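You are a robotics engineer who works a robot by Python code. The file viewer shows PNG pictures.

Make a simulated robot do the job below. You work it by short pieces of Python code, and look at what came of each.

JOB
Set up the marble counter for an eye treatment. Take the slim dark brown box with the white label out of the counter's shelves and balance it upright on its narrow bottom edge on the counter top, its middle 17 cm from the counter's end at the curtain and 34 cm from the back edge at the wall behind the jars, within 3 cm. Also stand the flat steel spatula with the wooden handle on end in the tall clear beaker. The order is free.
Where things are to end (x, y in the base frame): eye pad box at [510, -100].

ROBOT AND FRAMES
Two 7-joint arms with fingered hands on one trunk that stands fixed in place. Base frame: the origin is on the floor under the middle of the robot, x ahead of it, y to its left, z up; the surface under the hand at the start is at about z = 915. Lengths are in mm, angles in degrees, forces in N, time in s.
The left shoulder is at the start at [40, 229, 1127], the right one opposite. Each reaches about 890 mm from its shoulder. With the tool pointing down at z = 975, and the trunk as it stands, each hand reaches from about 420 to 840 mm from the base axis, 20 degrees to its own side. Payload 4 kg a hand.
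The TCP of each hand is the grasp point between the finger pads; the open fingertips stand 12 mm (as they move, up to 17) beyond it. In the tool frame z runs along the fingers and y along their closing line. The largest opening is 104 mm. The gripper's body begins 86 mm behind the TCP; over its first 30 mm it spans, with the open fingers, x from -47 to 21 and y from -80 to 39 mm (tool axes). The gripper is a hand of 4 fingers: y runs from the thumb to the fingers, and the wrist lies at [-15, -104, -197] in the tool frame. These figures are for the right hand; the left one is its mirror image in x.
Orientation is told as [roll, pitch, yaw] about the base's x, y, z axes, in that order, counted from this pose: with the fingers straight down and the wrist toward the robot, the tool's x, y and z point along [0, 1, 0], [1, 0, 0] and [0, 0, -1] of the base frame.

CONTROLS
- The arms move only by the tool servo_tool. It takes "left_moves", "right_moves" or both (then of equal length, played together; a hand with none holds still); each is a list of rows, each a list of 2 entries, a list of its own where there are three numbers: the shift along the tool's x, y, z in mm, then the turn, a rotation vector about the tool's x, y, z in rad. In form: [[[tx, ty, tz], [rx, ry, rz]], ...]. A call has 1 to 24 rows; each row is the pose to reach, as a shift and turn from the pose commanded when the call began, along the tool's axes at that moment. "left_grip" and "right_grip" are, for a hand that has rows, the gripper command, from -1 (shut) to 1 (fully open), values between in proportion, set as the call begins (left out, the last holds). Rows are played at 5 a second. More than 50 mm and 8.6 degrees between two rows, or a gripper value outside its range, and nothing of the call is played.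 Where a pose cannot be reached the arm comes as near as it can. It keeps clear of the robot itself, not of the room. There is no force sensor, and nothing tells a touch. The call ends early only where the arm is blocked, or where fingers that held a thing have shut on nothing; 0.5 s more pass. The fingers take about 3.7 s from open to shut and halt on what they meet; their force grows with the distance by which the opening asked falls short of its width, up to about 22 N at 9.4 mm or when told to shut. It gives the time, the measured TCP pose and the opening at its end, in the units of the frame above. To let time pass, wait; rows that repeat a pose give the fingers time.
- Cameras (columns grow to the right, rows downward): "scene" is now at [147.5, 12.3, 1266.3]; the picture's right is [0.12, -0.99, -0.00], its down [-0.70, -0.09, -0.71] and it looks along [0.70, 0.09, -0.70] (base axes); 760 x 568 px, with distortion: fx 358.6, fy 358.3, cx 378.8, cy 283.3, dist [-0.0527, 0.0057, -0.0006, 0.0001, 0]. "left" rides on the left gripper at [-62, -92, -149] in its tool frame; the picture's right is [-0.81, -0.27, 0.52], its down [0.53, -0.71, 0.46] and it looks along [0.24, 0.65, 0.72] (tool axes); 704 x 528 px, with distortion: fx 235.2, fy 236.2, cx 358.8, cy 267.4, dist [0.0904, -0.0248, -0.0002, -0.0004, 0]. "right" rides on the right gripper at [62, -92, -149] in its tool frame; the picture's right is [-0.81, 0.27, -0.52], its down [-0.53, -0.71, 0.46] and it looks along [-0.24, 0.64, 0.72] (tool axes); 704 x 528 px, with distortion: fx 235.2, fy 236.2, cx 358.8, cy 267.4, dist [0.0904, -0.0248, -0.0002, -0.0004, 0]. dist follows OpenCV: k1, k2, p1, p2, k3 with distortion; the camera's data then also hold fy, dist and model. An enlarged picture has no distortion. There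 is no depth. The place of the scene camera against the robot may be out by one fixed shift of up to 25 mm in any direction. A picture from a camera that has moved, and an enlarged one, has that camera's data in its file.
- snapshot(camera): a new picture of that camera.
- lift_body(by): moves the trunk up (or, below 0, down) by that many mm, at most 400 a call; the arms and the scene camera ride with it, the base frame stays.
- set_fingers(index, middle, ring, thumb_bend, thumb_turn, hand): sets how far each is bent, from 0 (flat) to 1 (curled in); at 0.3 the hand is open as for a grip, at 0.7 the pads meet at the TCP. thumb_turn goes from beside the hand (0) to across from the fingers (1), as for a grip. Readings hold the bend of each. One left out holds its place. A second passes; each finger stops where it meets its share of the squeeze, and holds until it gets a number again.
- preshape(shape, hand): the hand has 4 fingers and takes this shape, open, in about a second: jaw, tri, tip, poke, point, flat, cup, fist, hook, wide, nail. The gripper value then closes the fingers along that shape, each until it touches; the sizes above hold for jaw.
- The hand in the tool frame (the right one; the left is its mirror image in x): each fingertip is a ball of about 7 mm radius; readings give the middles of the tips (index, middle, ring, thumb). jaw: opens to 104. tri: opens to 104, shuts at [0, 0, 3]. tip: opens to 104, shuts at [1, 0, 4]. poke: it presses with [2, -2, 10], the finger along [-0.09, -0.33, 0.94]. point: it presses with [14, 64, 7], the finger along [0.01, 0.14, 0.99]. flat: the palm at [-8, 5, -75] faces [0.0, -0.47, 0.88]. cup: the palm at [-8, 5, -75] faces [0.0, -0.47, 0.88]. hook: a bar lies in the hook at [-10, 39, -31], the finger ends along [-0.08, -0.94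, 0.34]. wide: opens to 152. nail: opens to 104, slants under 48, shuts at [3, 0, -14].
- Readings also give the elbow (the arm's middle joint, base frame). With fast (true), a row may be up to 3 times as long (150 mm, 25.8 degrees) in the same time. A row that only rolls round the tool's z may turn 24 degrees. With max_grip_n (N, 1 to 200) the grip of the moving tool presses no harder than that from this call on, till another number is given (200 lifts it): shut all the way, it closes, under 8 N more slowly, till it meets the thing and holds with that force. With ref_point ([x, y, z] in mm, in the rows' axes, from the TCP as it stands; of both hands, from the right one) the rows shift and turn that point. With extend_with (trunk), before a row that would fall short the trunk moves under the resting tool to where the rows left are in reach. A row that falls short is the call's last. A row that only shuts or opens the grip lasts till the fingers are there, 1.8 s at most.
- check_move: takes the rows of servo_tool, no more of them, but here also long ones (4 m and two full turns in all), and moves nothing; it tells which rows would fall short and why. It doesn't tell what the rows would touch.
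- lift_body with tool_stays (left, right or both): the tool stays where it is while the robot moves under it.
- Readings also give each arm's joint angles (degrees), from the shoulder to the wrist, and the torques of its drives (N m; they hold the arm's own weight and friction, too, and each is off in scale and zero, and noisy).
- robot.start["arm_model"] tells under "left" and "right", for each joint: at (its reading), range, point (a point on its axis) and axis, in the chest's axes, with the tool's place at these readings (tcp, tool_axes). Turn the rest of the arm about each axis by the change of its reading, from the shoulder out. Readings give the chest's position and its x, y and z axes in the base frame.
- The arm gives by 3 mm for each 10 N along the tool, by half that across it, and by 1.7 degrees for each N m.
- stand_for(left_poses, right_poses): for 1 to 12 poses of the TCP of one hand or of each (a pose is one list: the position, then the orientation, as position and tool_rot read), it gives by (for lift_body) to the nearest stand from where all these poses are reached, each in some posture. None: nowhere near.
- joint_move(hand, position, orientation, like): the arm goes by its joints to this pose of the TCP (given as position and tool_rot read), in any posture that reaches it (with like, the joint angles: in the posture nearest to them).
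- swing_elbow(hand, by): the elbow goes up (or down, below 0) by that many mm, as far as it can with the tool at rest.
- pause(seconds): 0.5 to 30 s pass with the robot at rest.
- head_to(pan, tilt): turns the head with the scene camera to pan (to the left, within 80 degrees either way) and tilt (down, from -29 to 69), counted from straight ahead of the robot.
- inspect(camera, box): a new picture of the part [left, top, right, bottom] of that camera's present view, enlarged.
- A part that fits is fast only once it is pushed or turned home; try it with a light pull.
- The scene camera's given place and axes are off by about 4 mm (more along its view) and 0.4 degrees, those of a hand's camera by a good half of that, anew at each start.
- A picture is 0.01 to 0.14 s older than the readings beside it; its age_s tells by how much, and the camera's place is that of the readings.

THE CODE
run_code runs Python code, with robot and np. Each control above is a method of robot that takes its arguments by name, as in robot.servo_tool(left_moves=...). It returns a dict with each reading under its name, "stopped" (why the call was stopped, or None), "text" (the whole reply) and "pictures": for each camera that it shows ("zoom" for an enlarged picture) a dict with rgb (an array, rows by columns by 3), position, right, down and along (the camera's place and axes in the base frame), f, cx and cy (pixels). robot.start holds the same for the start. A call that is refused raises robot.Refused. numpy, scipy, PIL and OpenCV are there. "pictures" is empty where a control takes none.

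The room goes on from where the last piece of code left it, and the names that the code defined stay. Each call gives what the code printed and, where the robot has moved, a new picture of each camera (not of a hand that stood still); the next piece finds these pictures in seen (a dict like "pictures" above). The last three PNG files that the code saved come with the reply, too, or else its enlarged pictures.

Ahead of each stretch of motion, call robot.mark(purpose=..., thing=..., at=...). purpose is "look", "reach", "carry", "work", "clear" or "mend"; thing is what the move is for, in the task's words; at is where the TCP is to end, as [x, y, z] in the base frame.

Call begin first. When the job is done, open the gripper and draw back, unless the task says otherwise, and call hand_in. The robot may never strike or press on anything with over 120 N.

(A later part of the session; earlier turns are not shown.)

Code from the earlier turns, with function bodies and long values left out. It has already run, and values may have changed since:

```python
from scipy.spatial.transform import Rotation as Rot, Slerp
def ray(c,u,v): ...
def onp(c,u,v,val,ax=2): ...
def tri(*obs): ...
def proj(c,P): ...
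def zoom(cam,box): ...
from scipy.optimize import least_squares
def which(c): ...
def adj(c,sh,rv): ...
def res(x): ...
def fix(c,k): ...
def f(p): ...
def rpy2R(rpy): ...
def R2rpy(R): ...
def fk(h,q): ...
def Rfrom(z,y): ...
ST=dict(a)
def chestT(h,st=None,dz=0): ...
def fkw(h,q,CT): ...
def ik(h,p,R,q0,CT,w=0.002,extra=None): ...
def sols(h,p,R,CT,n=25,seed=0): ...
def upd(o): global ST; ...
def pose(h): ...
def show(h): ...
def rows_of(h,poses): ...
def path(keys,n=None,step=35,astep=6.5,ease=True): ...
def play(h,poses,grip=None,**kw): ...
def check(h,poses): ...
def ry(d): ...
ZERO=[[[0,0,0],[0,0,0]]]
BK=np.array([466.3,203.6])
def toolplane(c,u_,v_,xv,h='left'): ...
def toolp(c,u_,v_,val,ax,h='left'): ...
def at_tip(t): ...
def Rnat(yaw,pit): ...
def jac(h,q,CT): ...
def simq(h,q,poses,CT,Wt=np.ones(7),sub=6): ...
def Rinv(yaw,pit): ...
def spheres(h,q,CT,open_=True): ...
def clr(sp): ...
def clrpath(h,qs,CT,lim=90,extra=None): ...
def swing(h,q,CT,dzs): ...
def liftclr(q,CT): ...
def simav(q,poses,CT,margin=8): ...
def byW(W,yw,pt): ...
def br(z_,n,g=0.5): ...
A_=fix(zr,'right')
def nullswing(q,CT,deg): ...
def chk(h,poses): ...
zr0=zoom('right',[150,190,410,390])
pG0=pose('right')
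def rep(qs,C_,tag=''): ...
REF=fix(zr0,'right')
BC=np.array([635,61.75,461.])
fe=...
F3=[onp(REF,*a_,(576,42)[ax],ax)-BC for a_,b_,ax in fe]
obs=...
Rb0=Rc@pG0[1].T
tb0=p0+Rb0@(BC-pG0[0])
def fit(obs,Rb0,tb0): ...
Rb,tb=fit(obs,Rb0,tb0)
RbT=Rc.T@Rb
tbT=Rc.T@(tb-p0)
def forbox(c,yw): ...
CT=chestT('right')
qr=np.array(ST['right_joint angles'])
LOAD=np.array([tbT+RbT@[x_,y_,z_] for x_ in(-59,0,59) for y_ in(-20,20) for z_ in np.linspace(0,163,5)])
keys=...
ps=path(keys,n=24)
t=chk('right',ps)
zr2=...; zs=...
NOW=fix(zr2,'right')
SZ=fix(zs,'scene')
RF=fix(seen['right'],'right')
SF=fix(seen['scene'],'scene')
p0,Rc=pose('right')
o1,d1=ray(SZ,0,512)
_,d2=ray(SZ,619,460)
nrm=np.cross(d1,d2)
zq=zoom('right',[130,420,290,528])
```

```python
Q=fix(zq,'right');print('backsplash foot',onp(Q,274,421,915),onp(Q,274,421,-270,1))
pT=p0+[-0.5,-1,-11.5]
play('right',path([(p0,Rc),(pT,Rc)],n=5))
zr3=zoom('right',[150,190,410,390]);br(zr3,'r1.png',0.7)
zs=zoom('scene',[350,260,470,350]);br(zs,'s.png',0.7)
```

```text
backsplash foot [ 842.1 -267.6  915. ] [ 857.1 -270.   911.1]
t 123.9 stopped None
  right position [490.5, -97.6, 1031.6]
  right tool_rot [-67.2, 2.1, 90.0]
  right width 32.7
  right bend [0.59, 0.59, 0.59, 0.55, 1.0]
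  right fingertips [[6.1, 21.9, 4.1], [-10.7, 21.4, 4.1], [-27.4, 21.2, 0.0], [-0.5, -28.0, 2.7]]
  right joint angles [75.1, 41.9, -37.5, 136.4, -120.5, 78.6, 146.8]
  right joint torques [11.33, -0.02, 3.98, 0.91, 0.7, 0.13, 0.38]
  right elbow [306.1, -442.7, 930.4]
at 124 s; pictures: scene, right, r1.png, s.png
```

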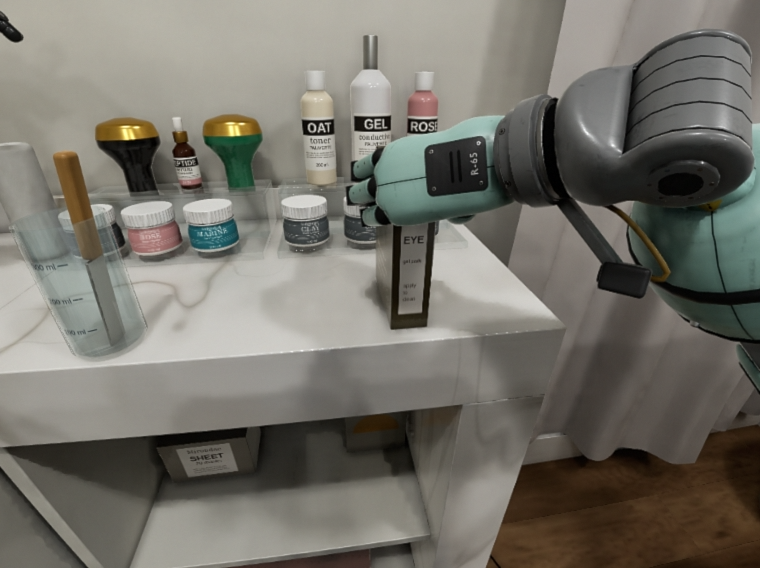

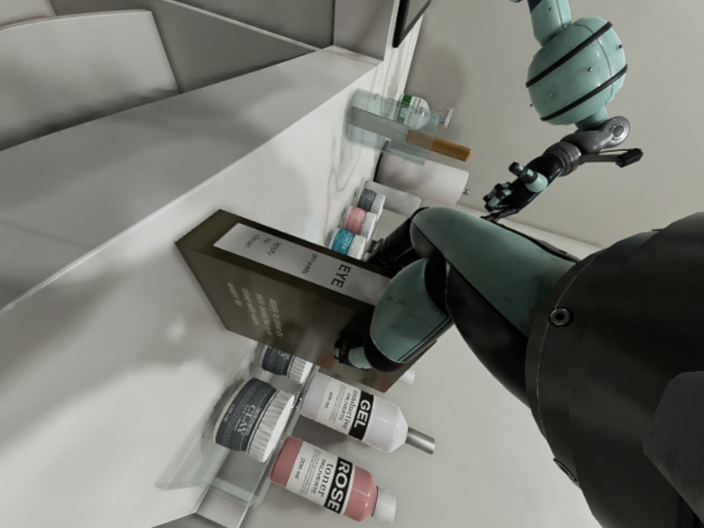

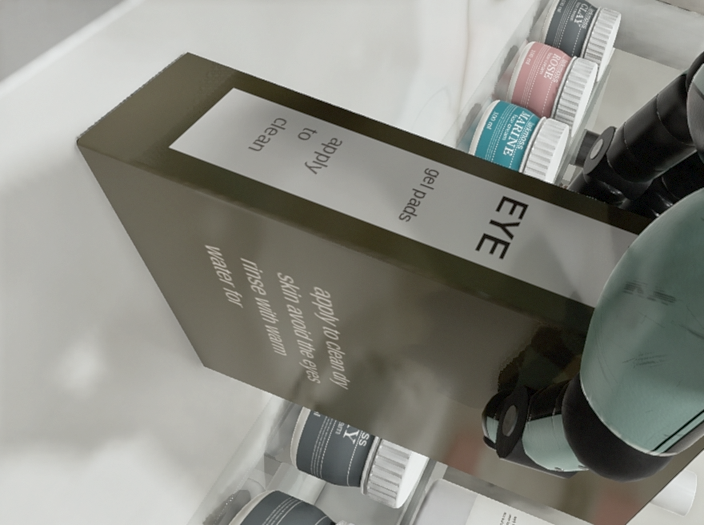

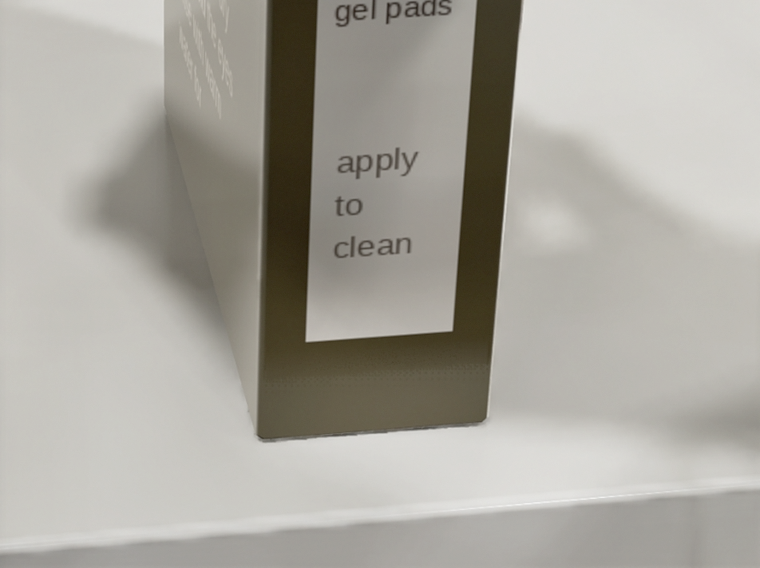

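```python
robot.mark(purpose='clear',thing='slim dark brown box with the white label',at=[420,-105,1190])
upd(robot.servo_tool(right_moves=ZERO,right_grip=0.6));show('right')
zr3=zoom('right',[150,190,410,390]);br(zr3,'r1.png',0.7)
p0,Rc=pose('right');CT=chestT('right');qr=np.array(ST['right_joint angles'])
ps=path([(p0,Rc),(p0+[-18,0,40],Rc),(p0+[-65,-5,160],Rinv(2,30))],step=20)
rep(simq('right',qr,ps,CT),CT);print(chk('right',ps))
```

```text
t 126.2 stopped None
  right position [490.1, -96.1, 1027.8]
  right tool_rot [-66.6, 2.2, 90.0]
  right width 84.8
  right bend [0.38, 0.38, 0.38, 0.37, 0.99]
  right fingertips [[6.0, 47.7, 3.7], [-10.5, 48.4, 4.7], [-27.4, 49.4, 0.7], [0.2, -48.3, 2.5]]
  right joint angles [75.0, 41.9, -37.6, 136.4, -120.2, 78.7, 146.9]
  right joint torques [14.07, -1.48, 4.81, -0.61, -0.72, -0.56, 0.13]
  right elbow [304.5, -446.1, 930.9]
 end [102.  33. -31. 119. -96.  95. 152.] j4max 136.0 j5 -120.0 j6 79.0 95.0 j2min 33.0 {'slab': (1, 'load', 0), 'bed': (46, 'upper', 0)}
       [[322.0, -441.0, 939.0], [334.0, -429.0, 984.0], [338.0, -415.0, 1030.0], [337.0, -405.0, 1059.0]]
every row is in reach
at 127 s; pictures: scene, right, r1.png
```

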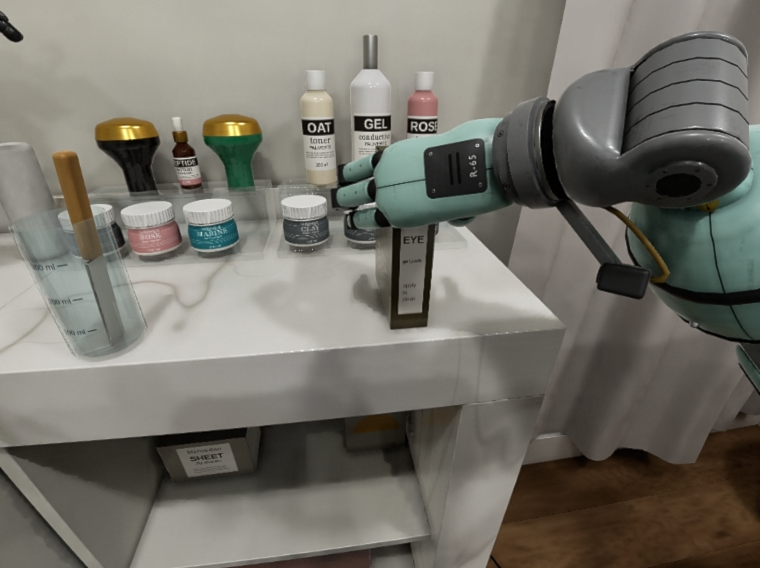

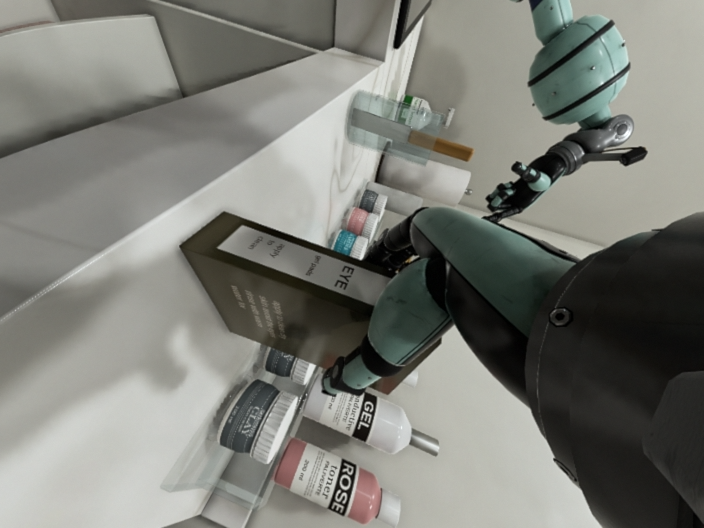

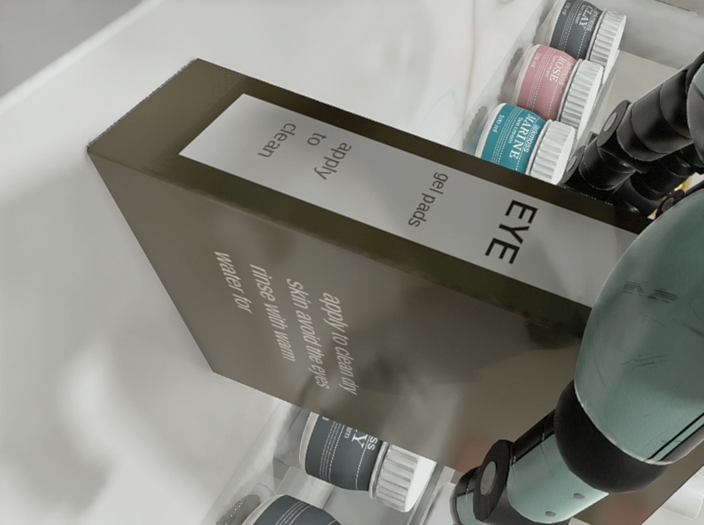

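```python
robot.mark(purpose='clear',thing='slim dark brown box with the white label',at=[float(v) for v in ps[-1][0]])
play('right',ps,grip=1)
zs=zoom('scene',[330,120,580,360]);br(zs,'s.png',0.8)
zs2_=zoom('scene',[0,130,260,380]);br(zs2_,'s2.png',0.9)
zl_=zoom('left',[380,280,660,528]);br(zl_,'l.png',0.8)
```

```text
t 129.3 stopped None
  right position [426.3, -99.6, 1189.3]
  right tool_rot [-60.0, -0.3, 92.1]
  right width 95.6
  right bend [0.31, 0.3, 0.3, 0.35, 0.97]
  right fingertips [[5.2, 58.3, 3.0], [-11.5, 58.5, 3.6], [-27.0, 60.2, 0.2], [-0.4, -58.9, 1.3]]
  right joint angles [101.8, 33.1, -30.4, 119.1, -96.7, 95.1, 151.8]
  right joint torques [14.0, -3.79, 3.55, -2.32, -0.8, -0.52, 0.16]
  right elbow [325.5, -405.2, 1063.2]
at 130 s; pictures: scene, right, s.png, s2.png, l.png
```

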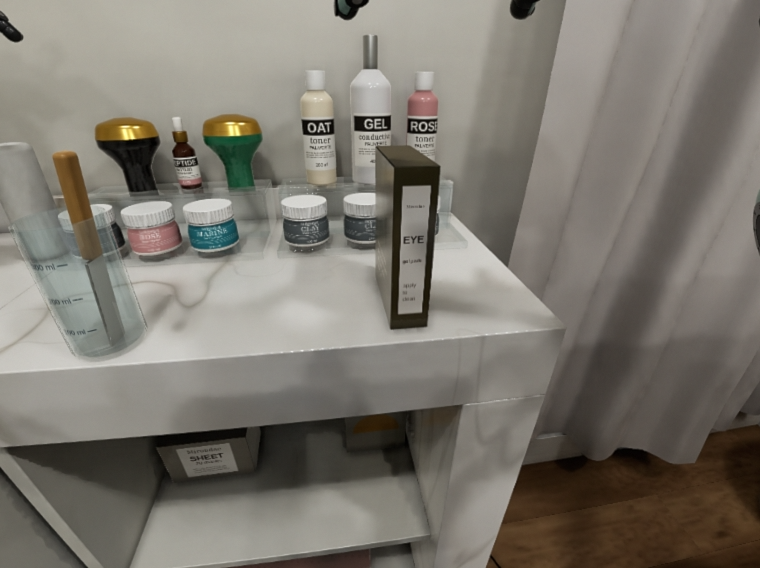

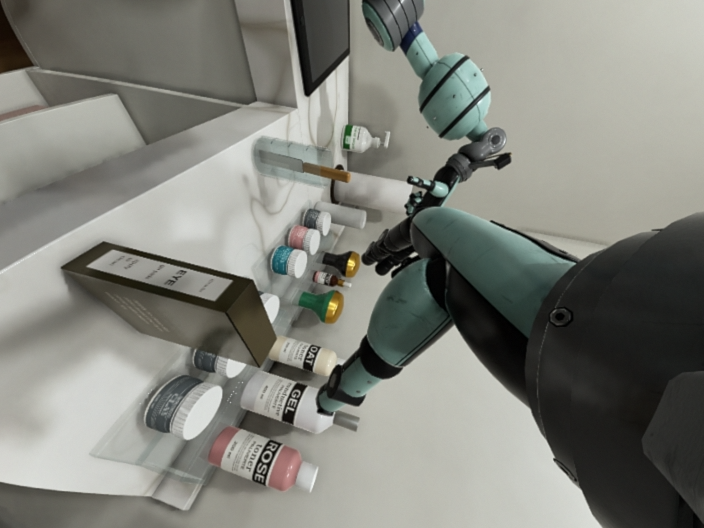

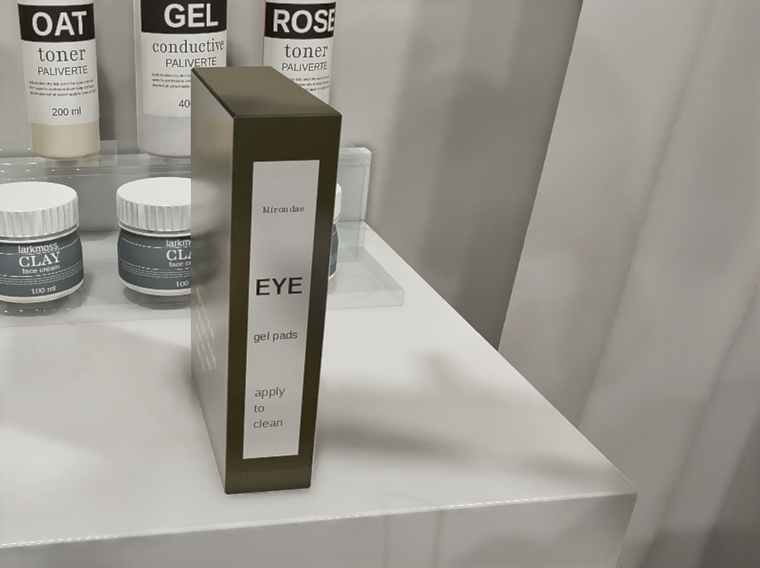

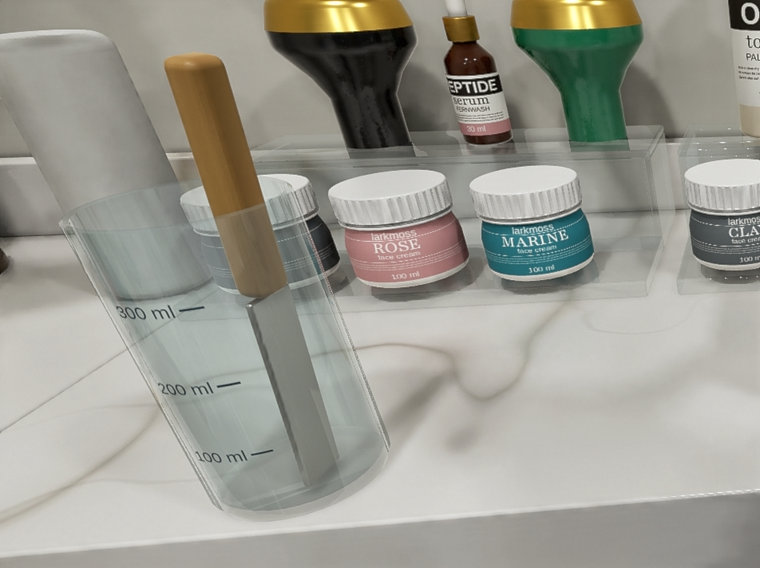

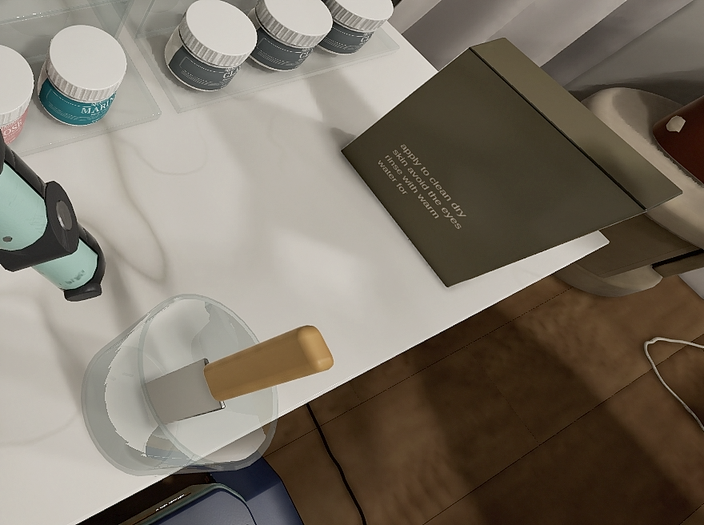

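```python
SZ=fix(zs,'scene');LZ=fix(zl_,'left');RF=fix(seen['right'],'right')
a1=tri((SZ,225,494),(LZ,447,287),(RF,103,241));a2=tri((SZ,310,488),(RF,61,268));a3=tri((SZ,191,380),(LZ,341,150));a4=tri((SZ,234,117),(LZ,645,210));a5=tri((SZ,191,68),(LZ,471,47));a6=tri((SZ,341,114),(LZ,682,191));a7=tri((SZ,272,66),(LZ,504,37))
for v in(a1,a2,a3,a4,a5,a6,a7): print(v)
print('middle',(a4[0]+a5[0]+a6[0]+a7[0])/4,(a2[0]+a3[0])/2,'counter corner',tri((SZ,637,491),(LZ,609,242)),'back foot',onp(RF,152,497,915))
print('beaker rim radii about old centre',[np.hypot(*(onp(LZ,*q,1046.2)[:2]-BK)).round(1) for q in [(190,294),(278,420),(225,473),(138,370)]])
```

```text
(array([451. , -81. , 917.2]), [0.4, 0.4, 0.5])
(array([ 452.2, -120.1,  916.5]), [0.6, 0.6])
(array([569.8, -82.2, 913.8]), [1.9, 1.9])
(array([ 451.2,  -80.3, 1081.5]), [1.0, 1.0])
(array([ 569.3,  -80.9, 1082.1]), [0.5, 0.5])
(array([ 451.2, -119.6, 1081.6]), [1.0, 1.0])
(array([ 570. , -120.4, 1081.6]), [1.2, 1.2])
middle [ 510.4 -100.3 1081.7] [ 511.  -101.1  915.2] counter corner (array([ 430. , -268.9,  915.2]), [0.3, 0.3]) back foot [ 840.5 -270.7  915. ]
beaker rim radii about old centre [np.float64(34.9), np.float64(34.4), np.float64(33.5), np.float64(33.1)]
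at 130 s; pictures: none, as the robot has not moved
```

Request:
hand_in()

```text
Handed in.
```

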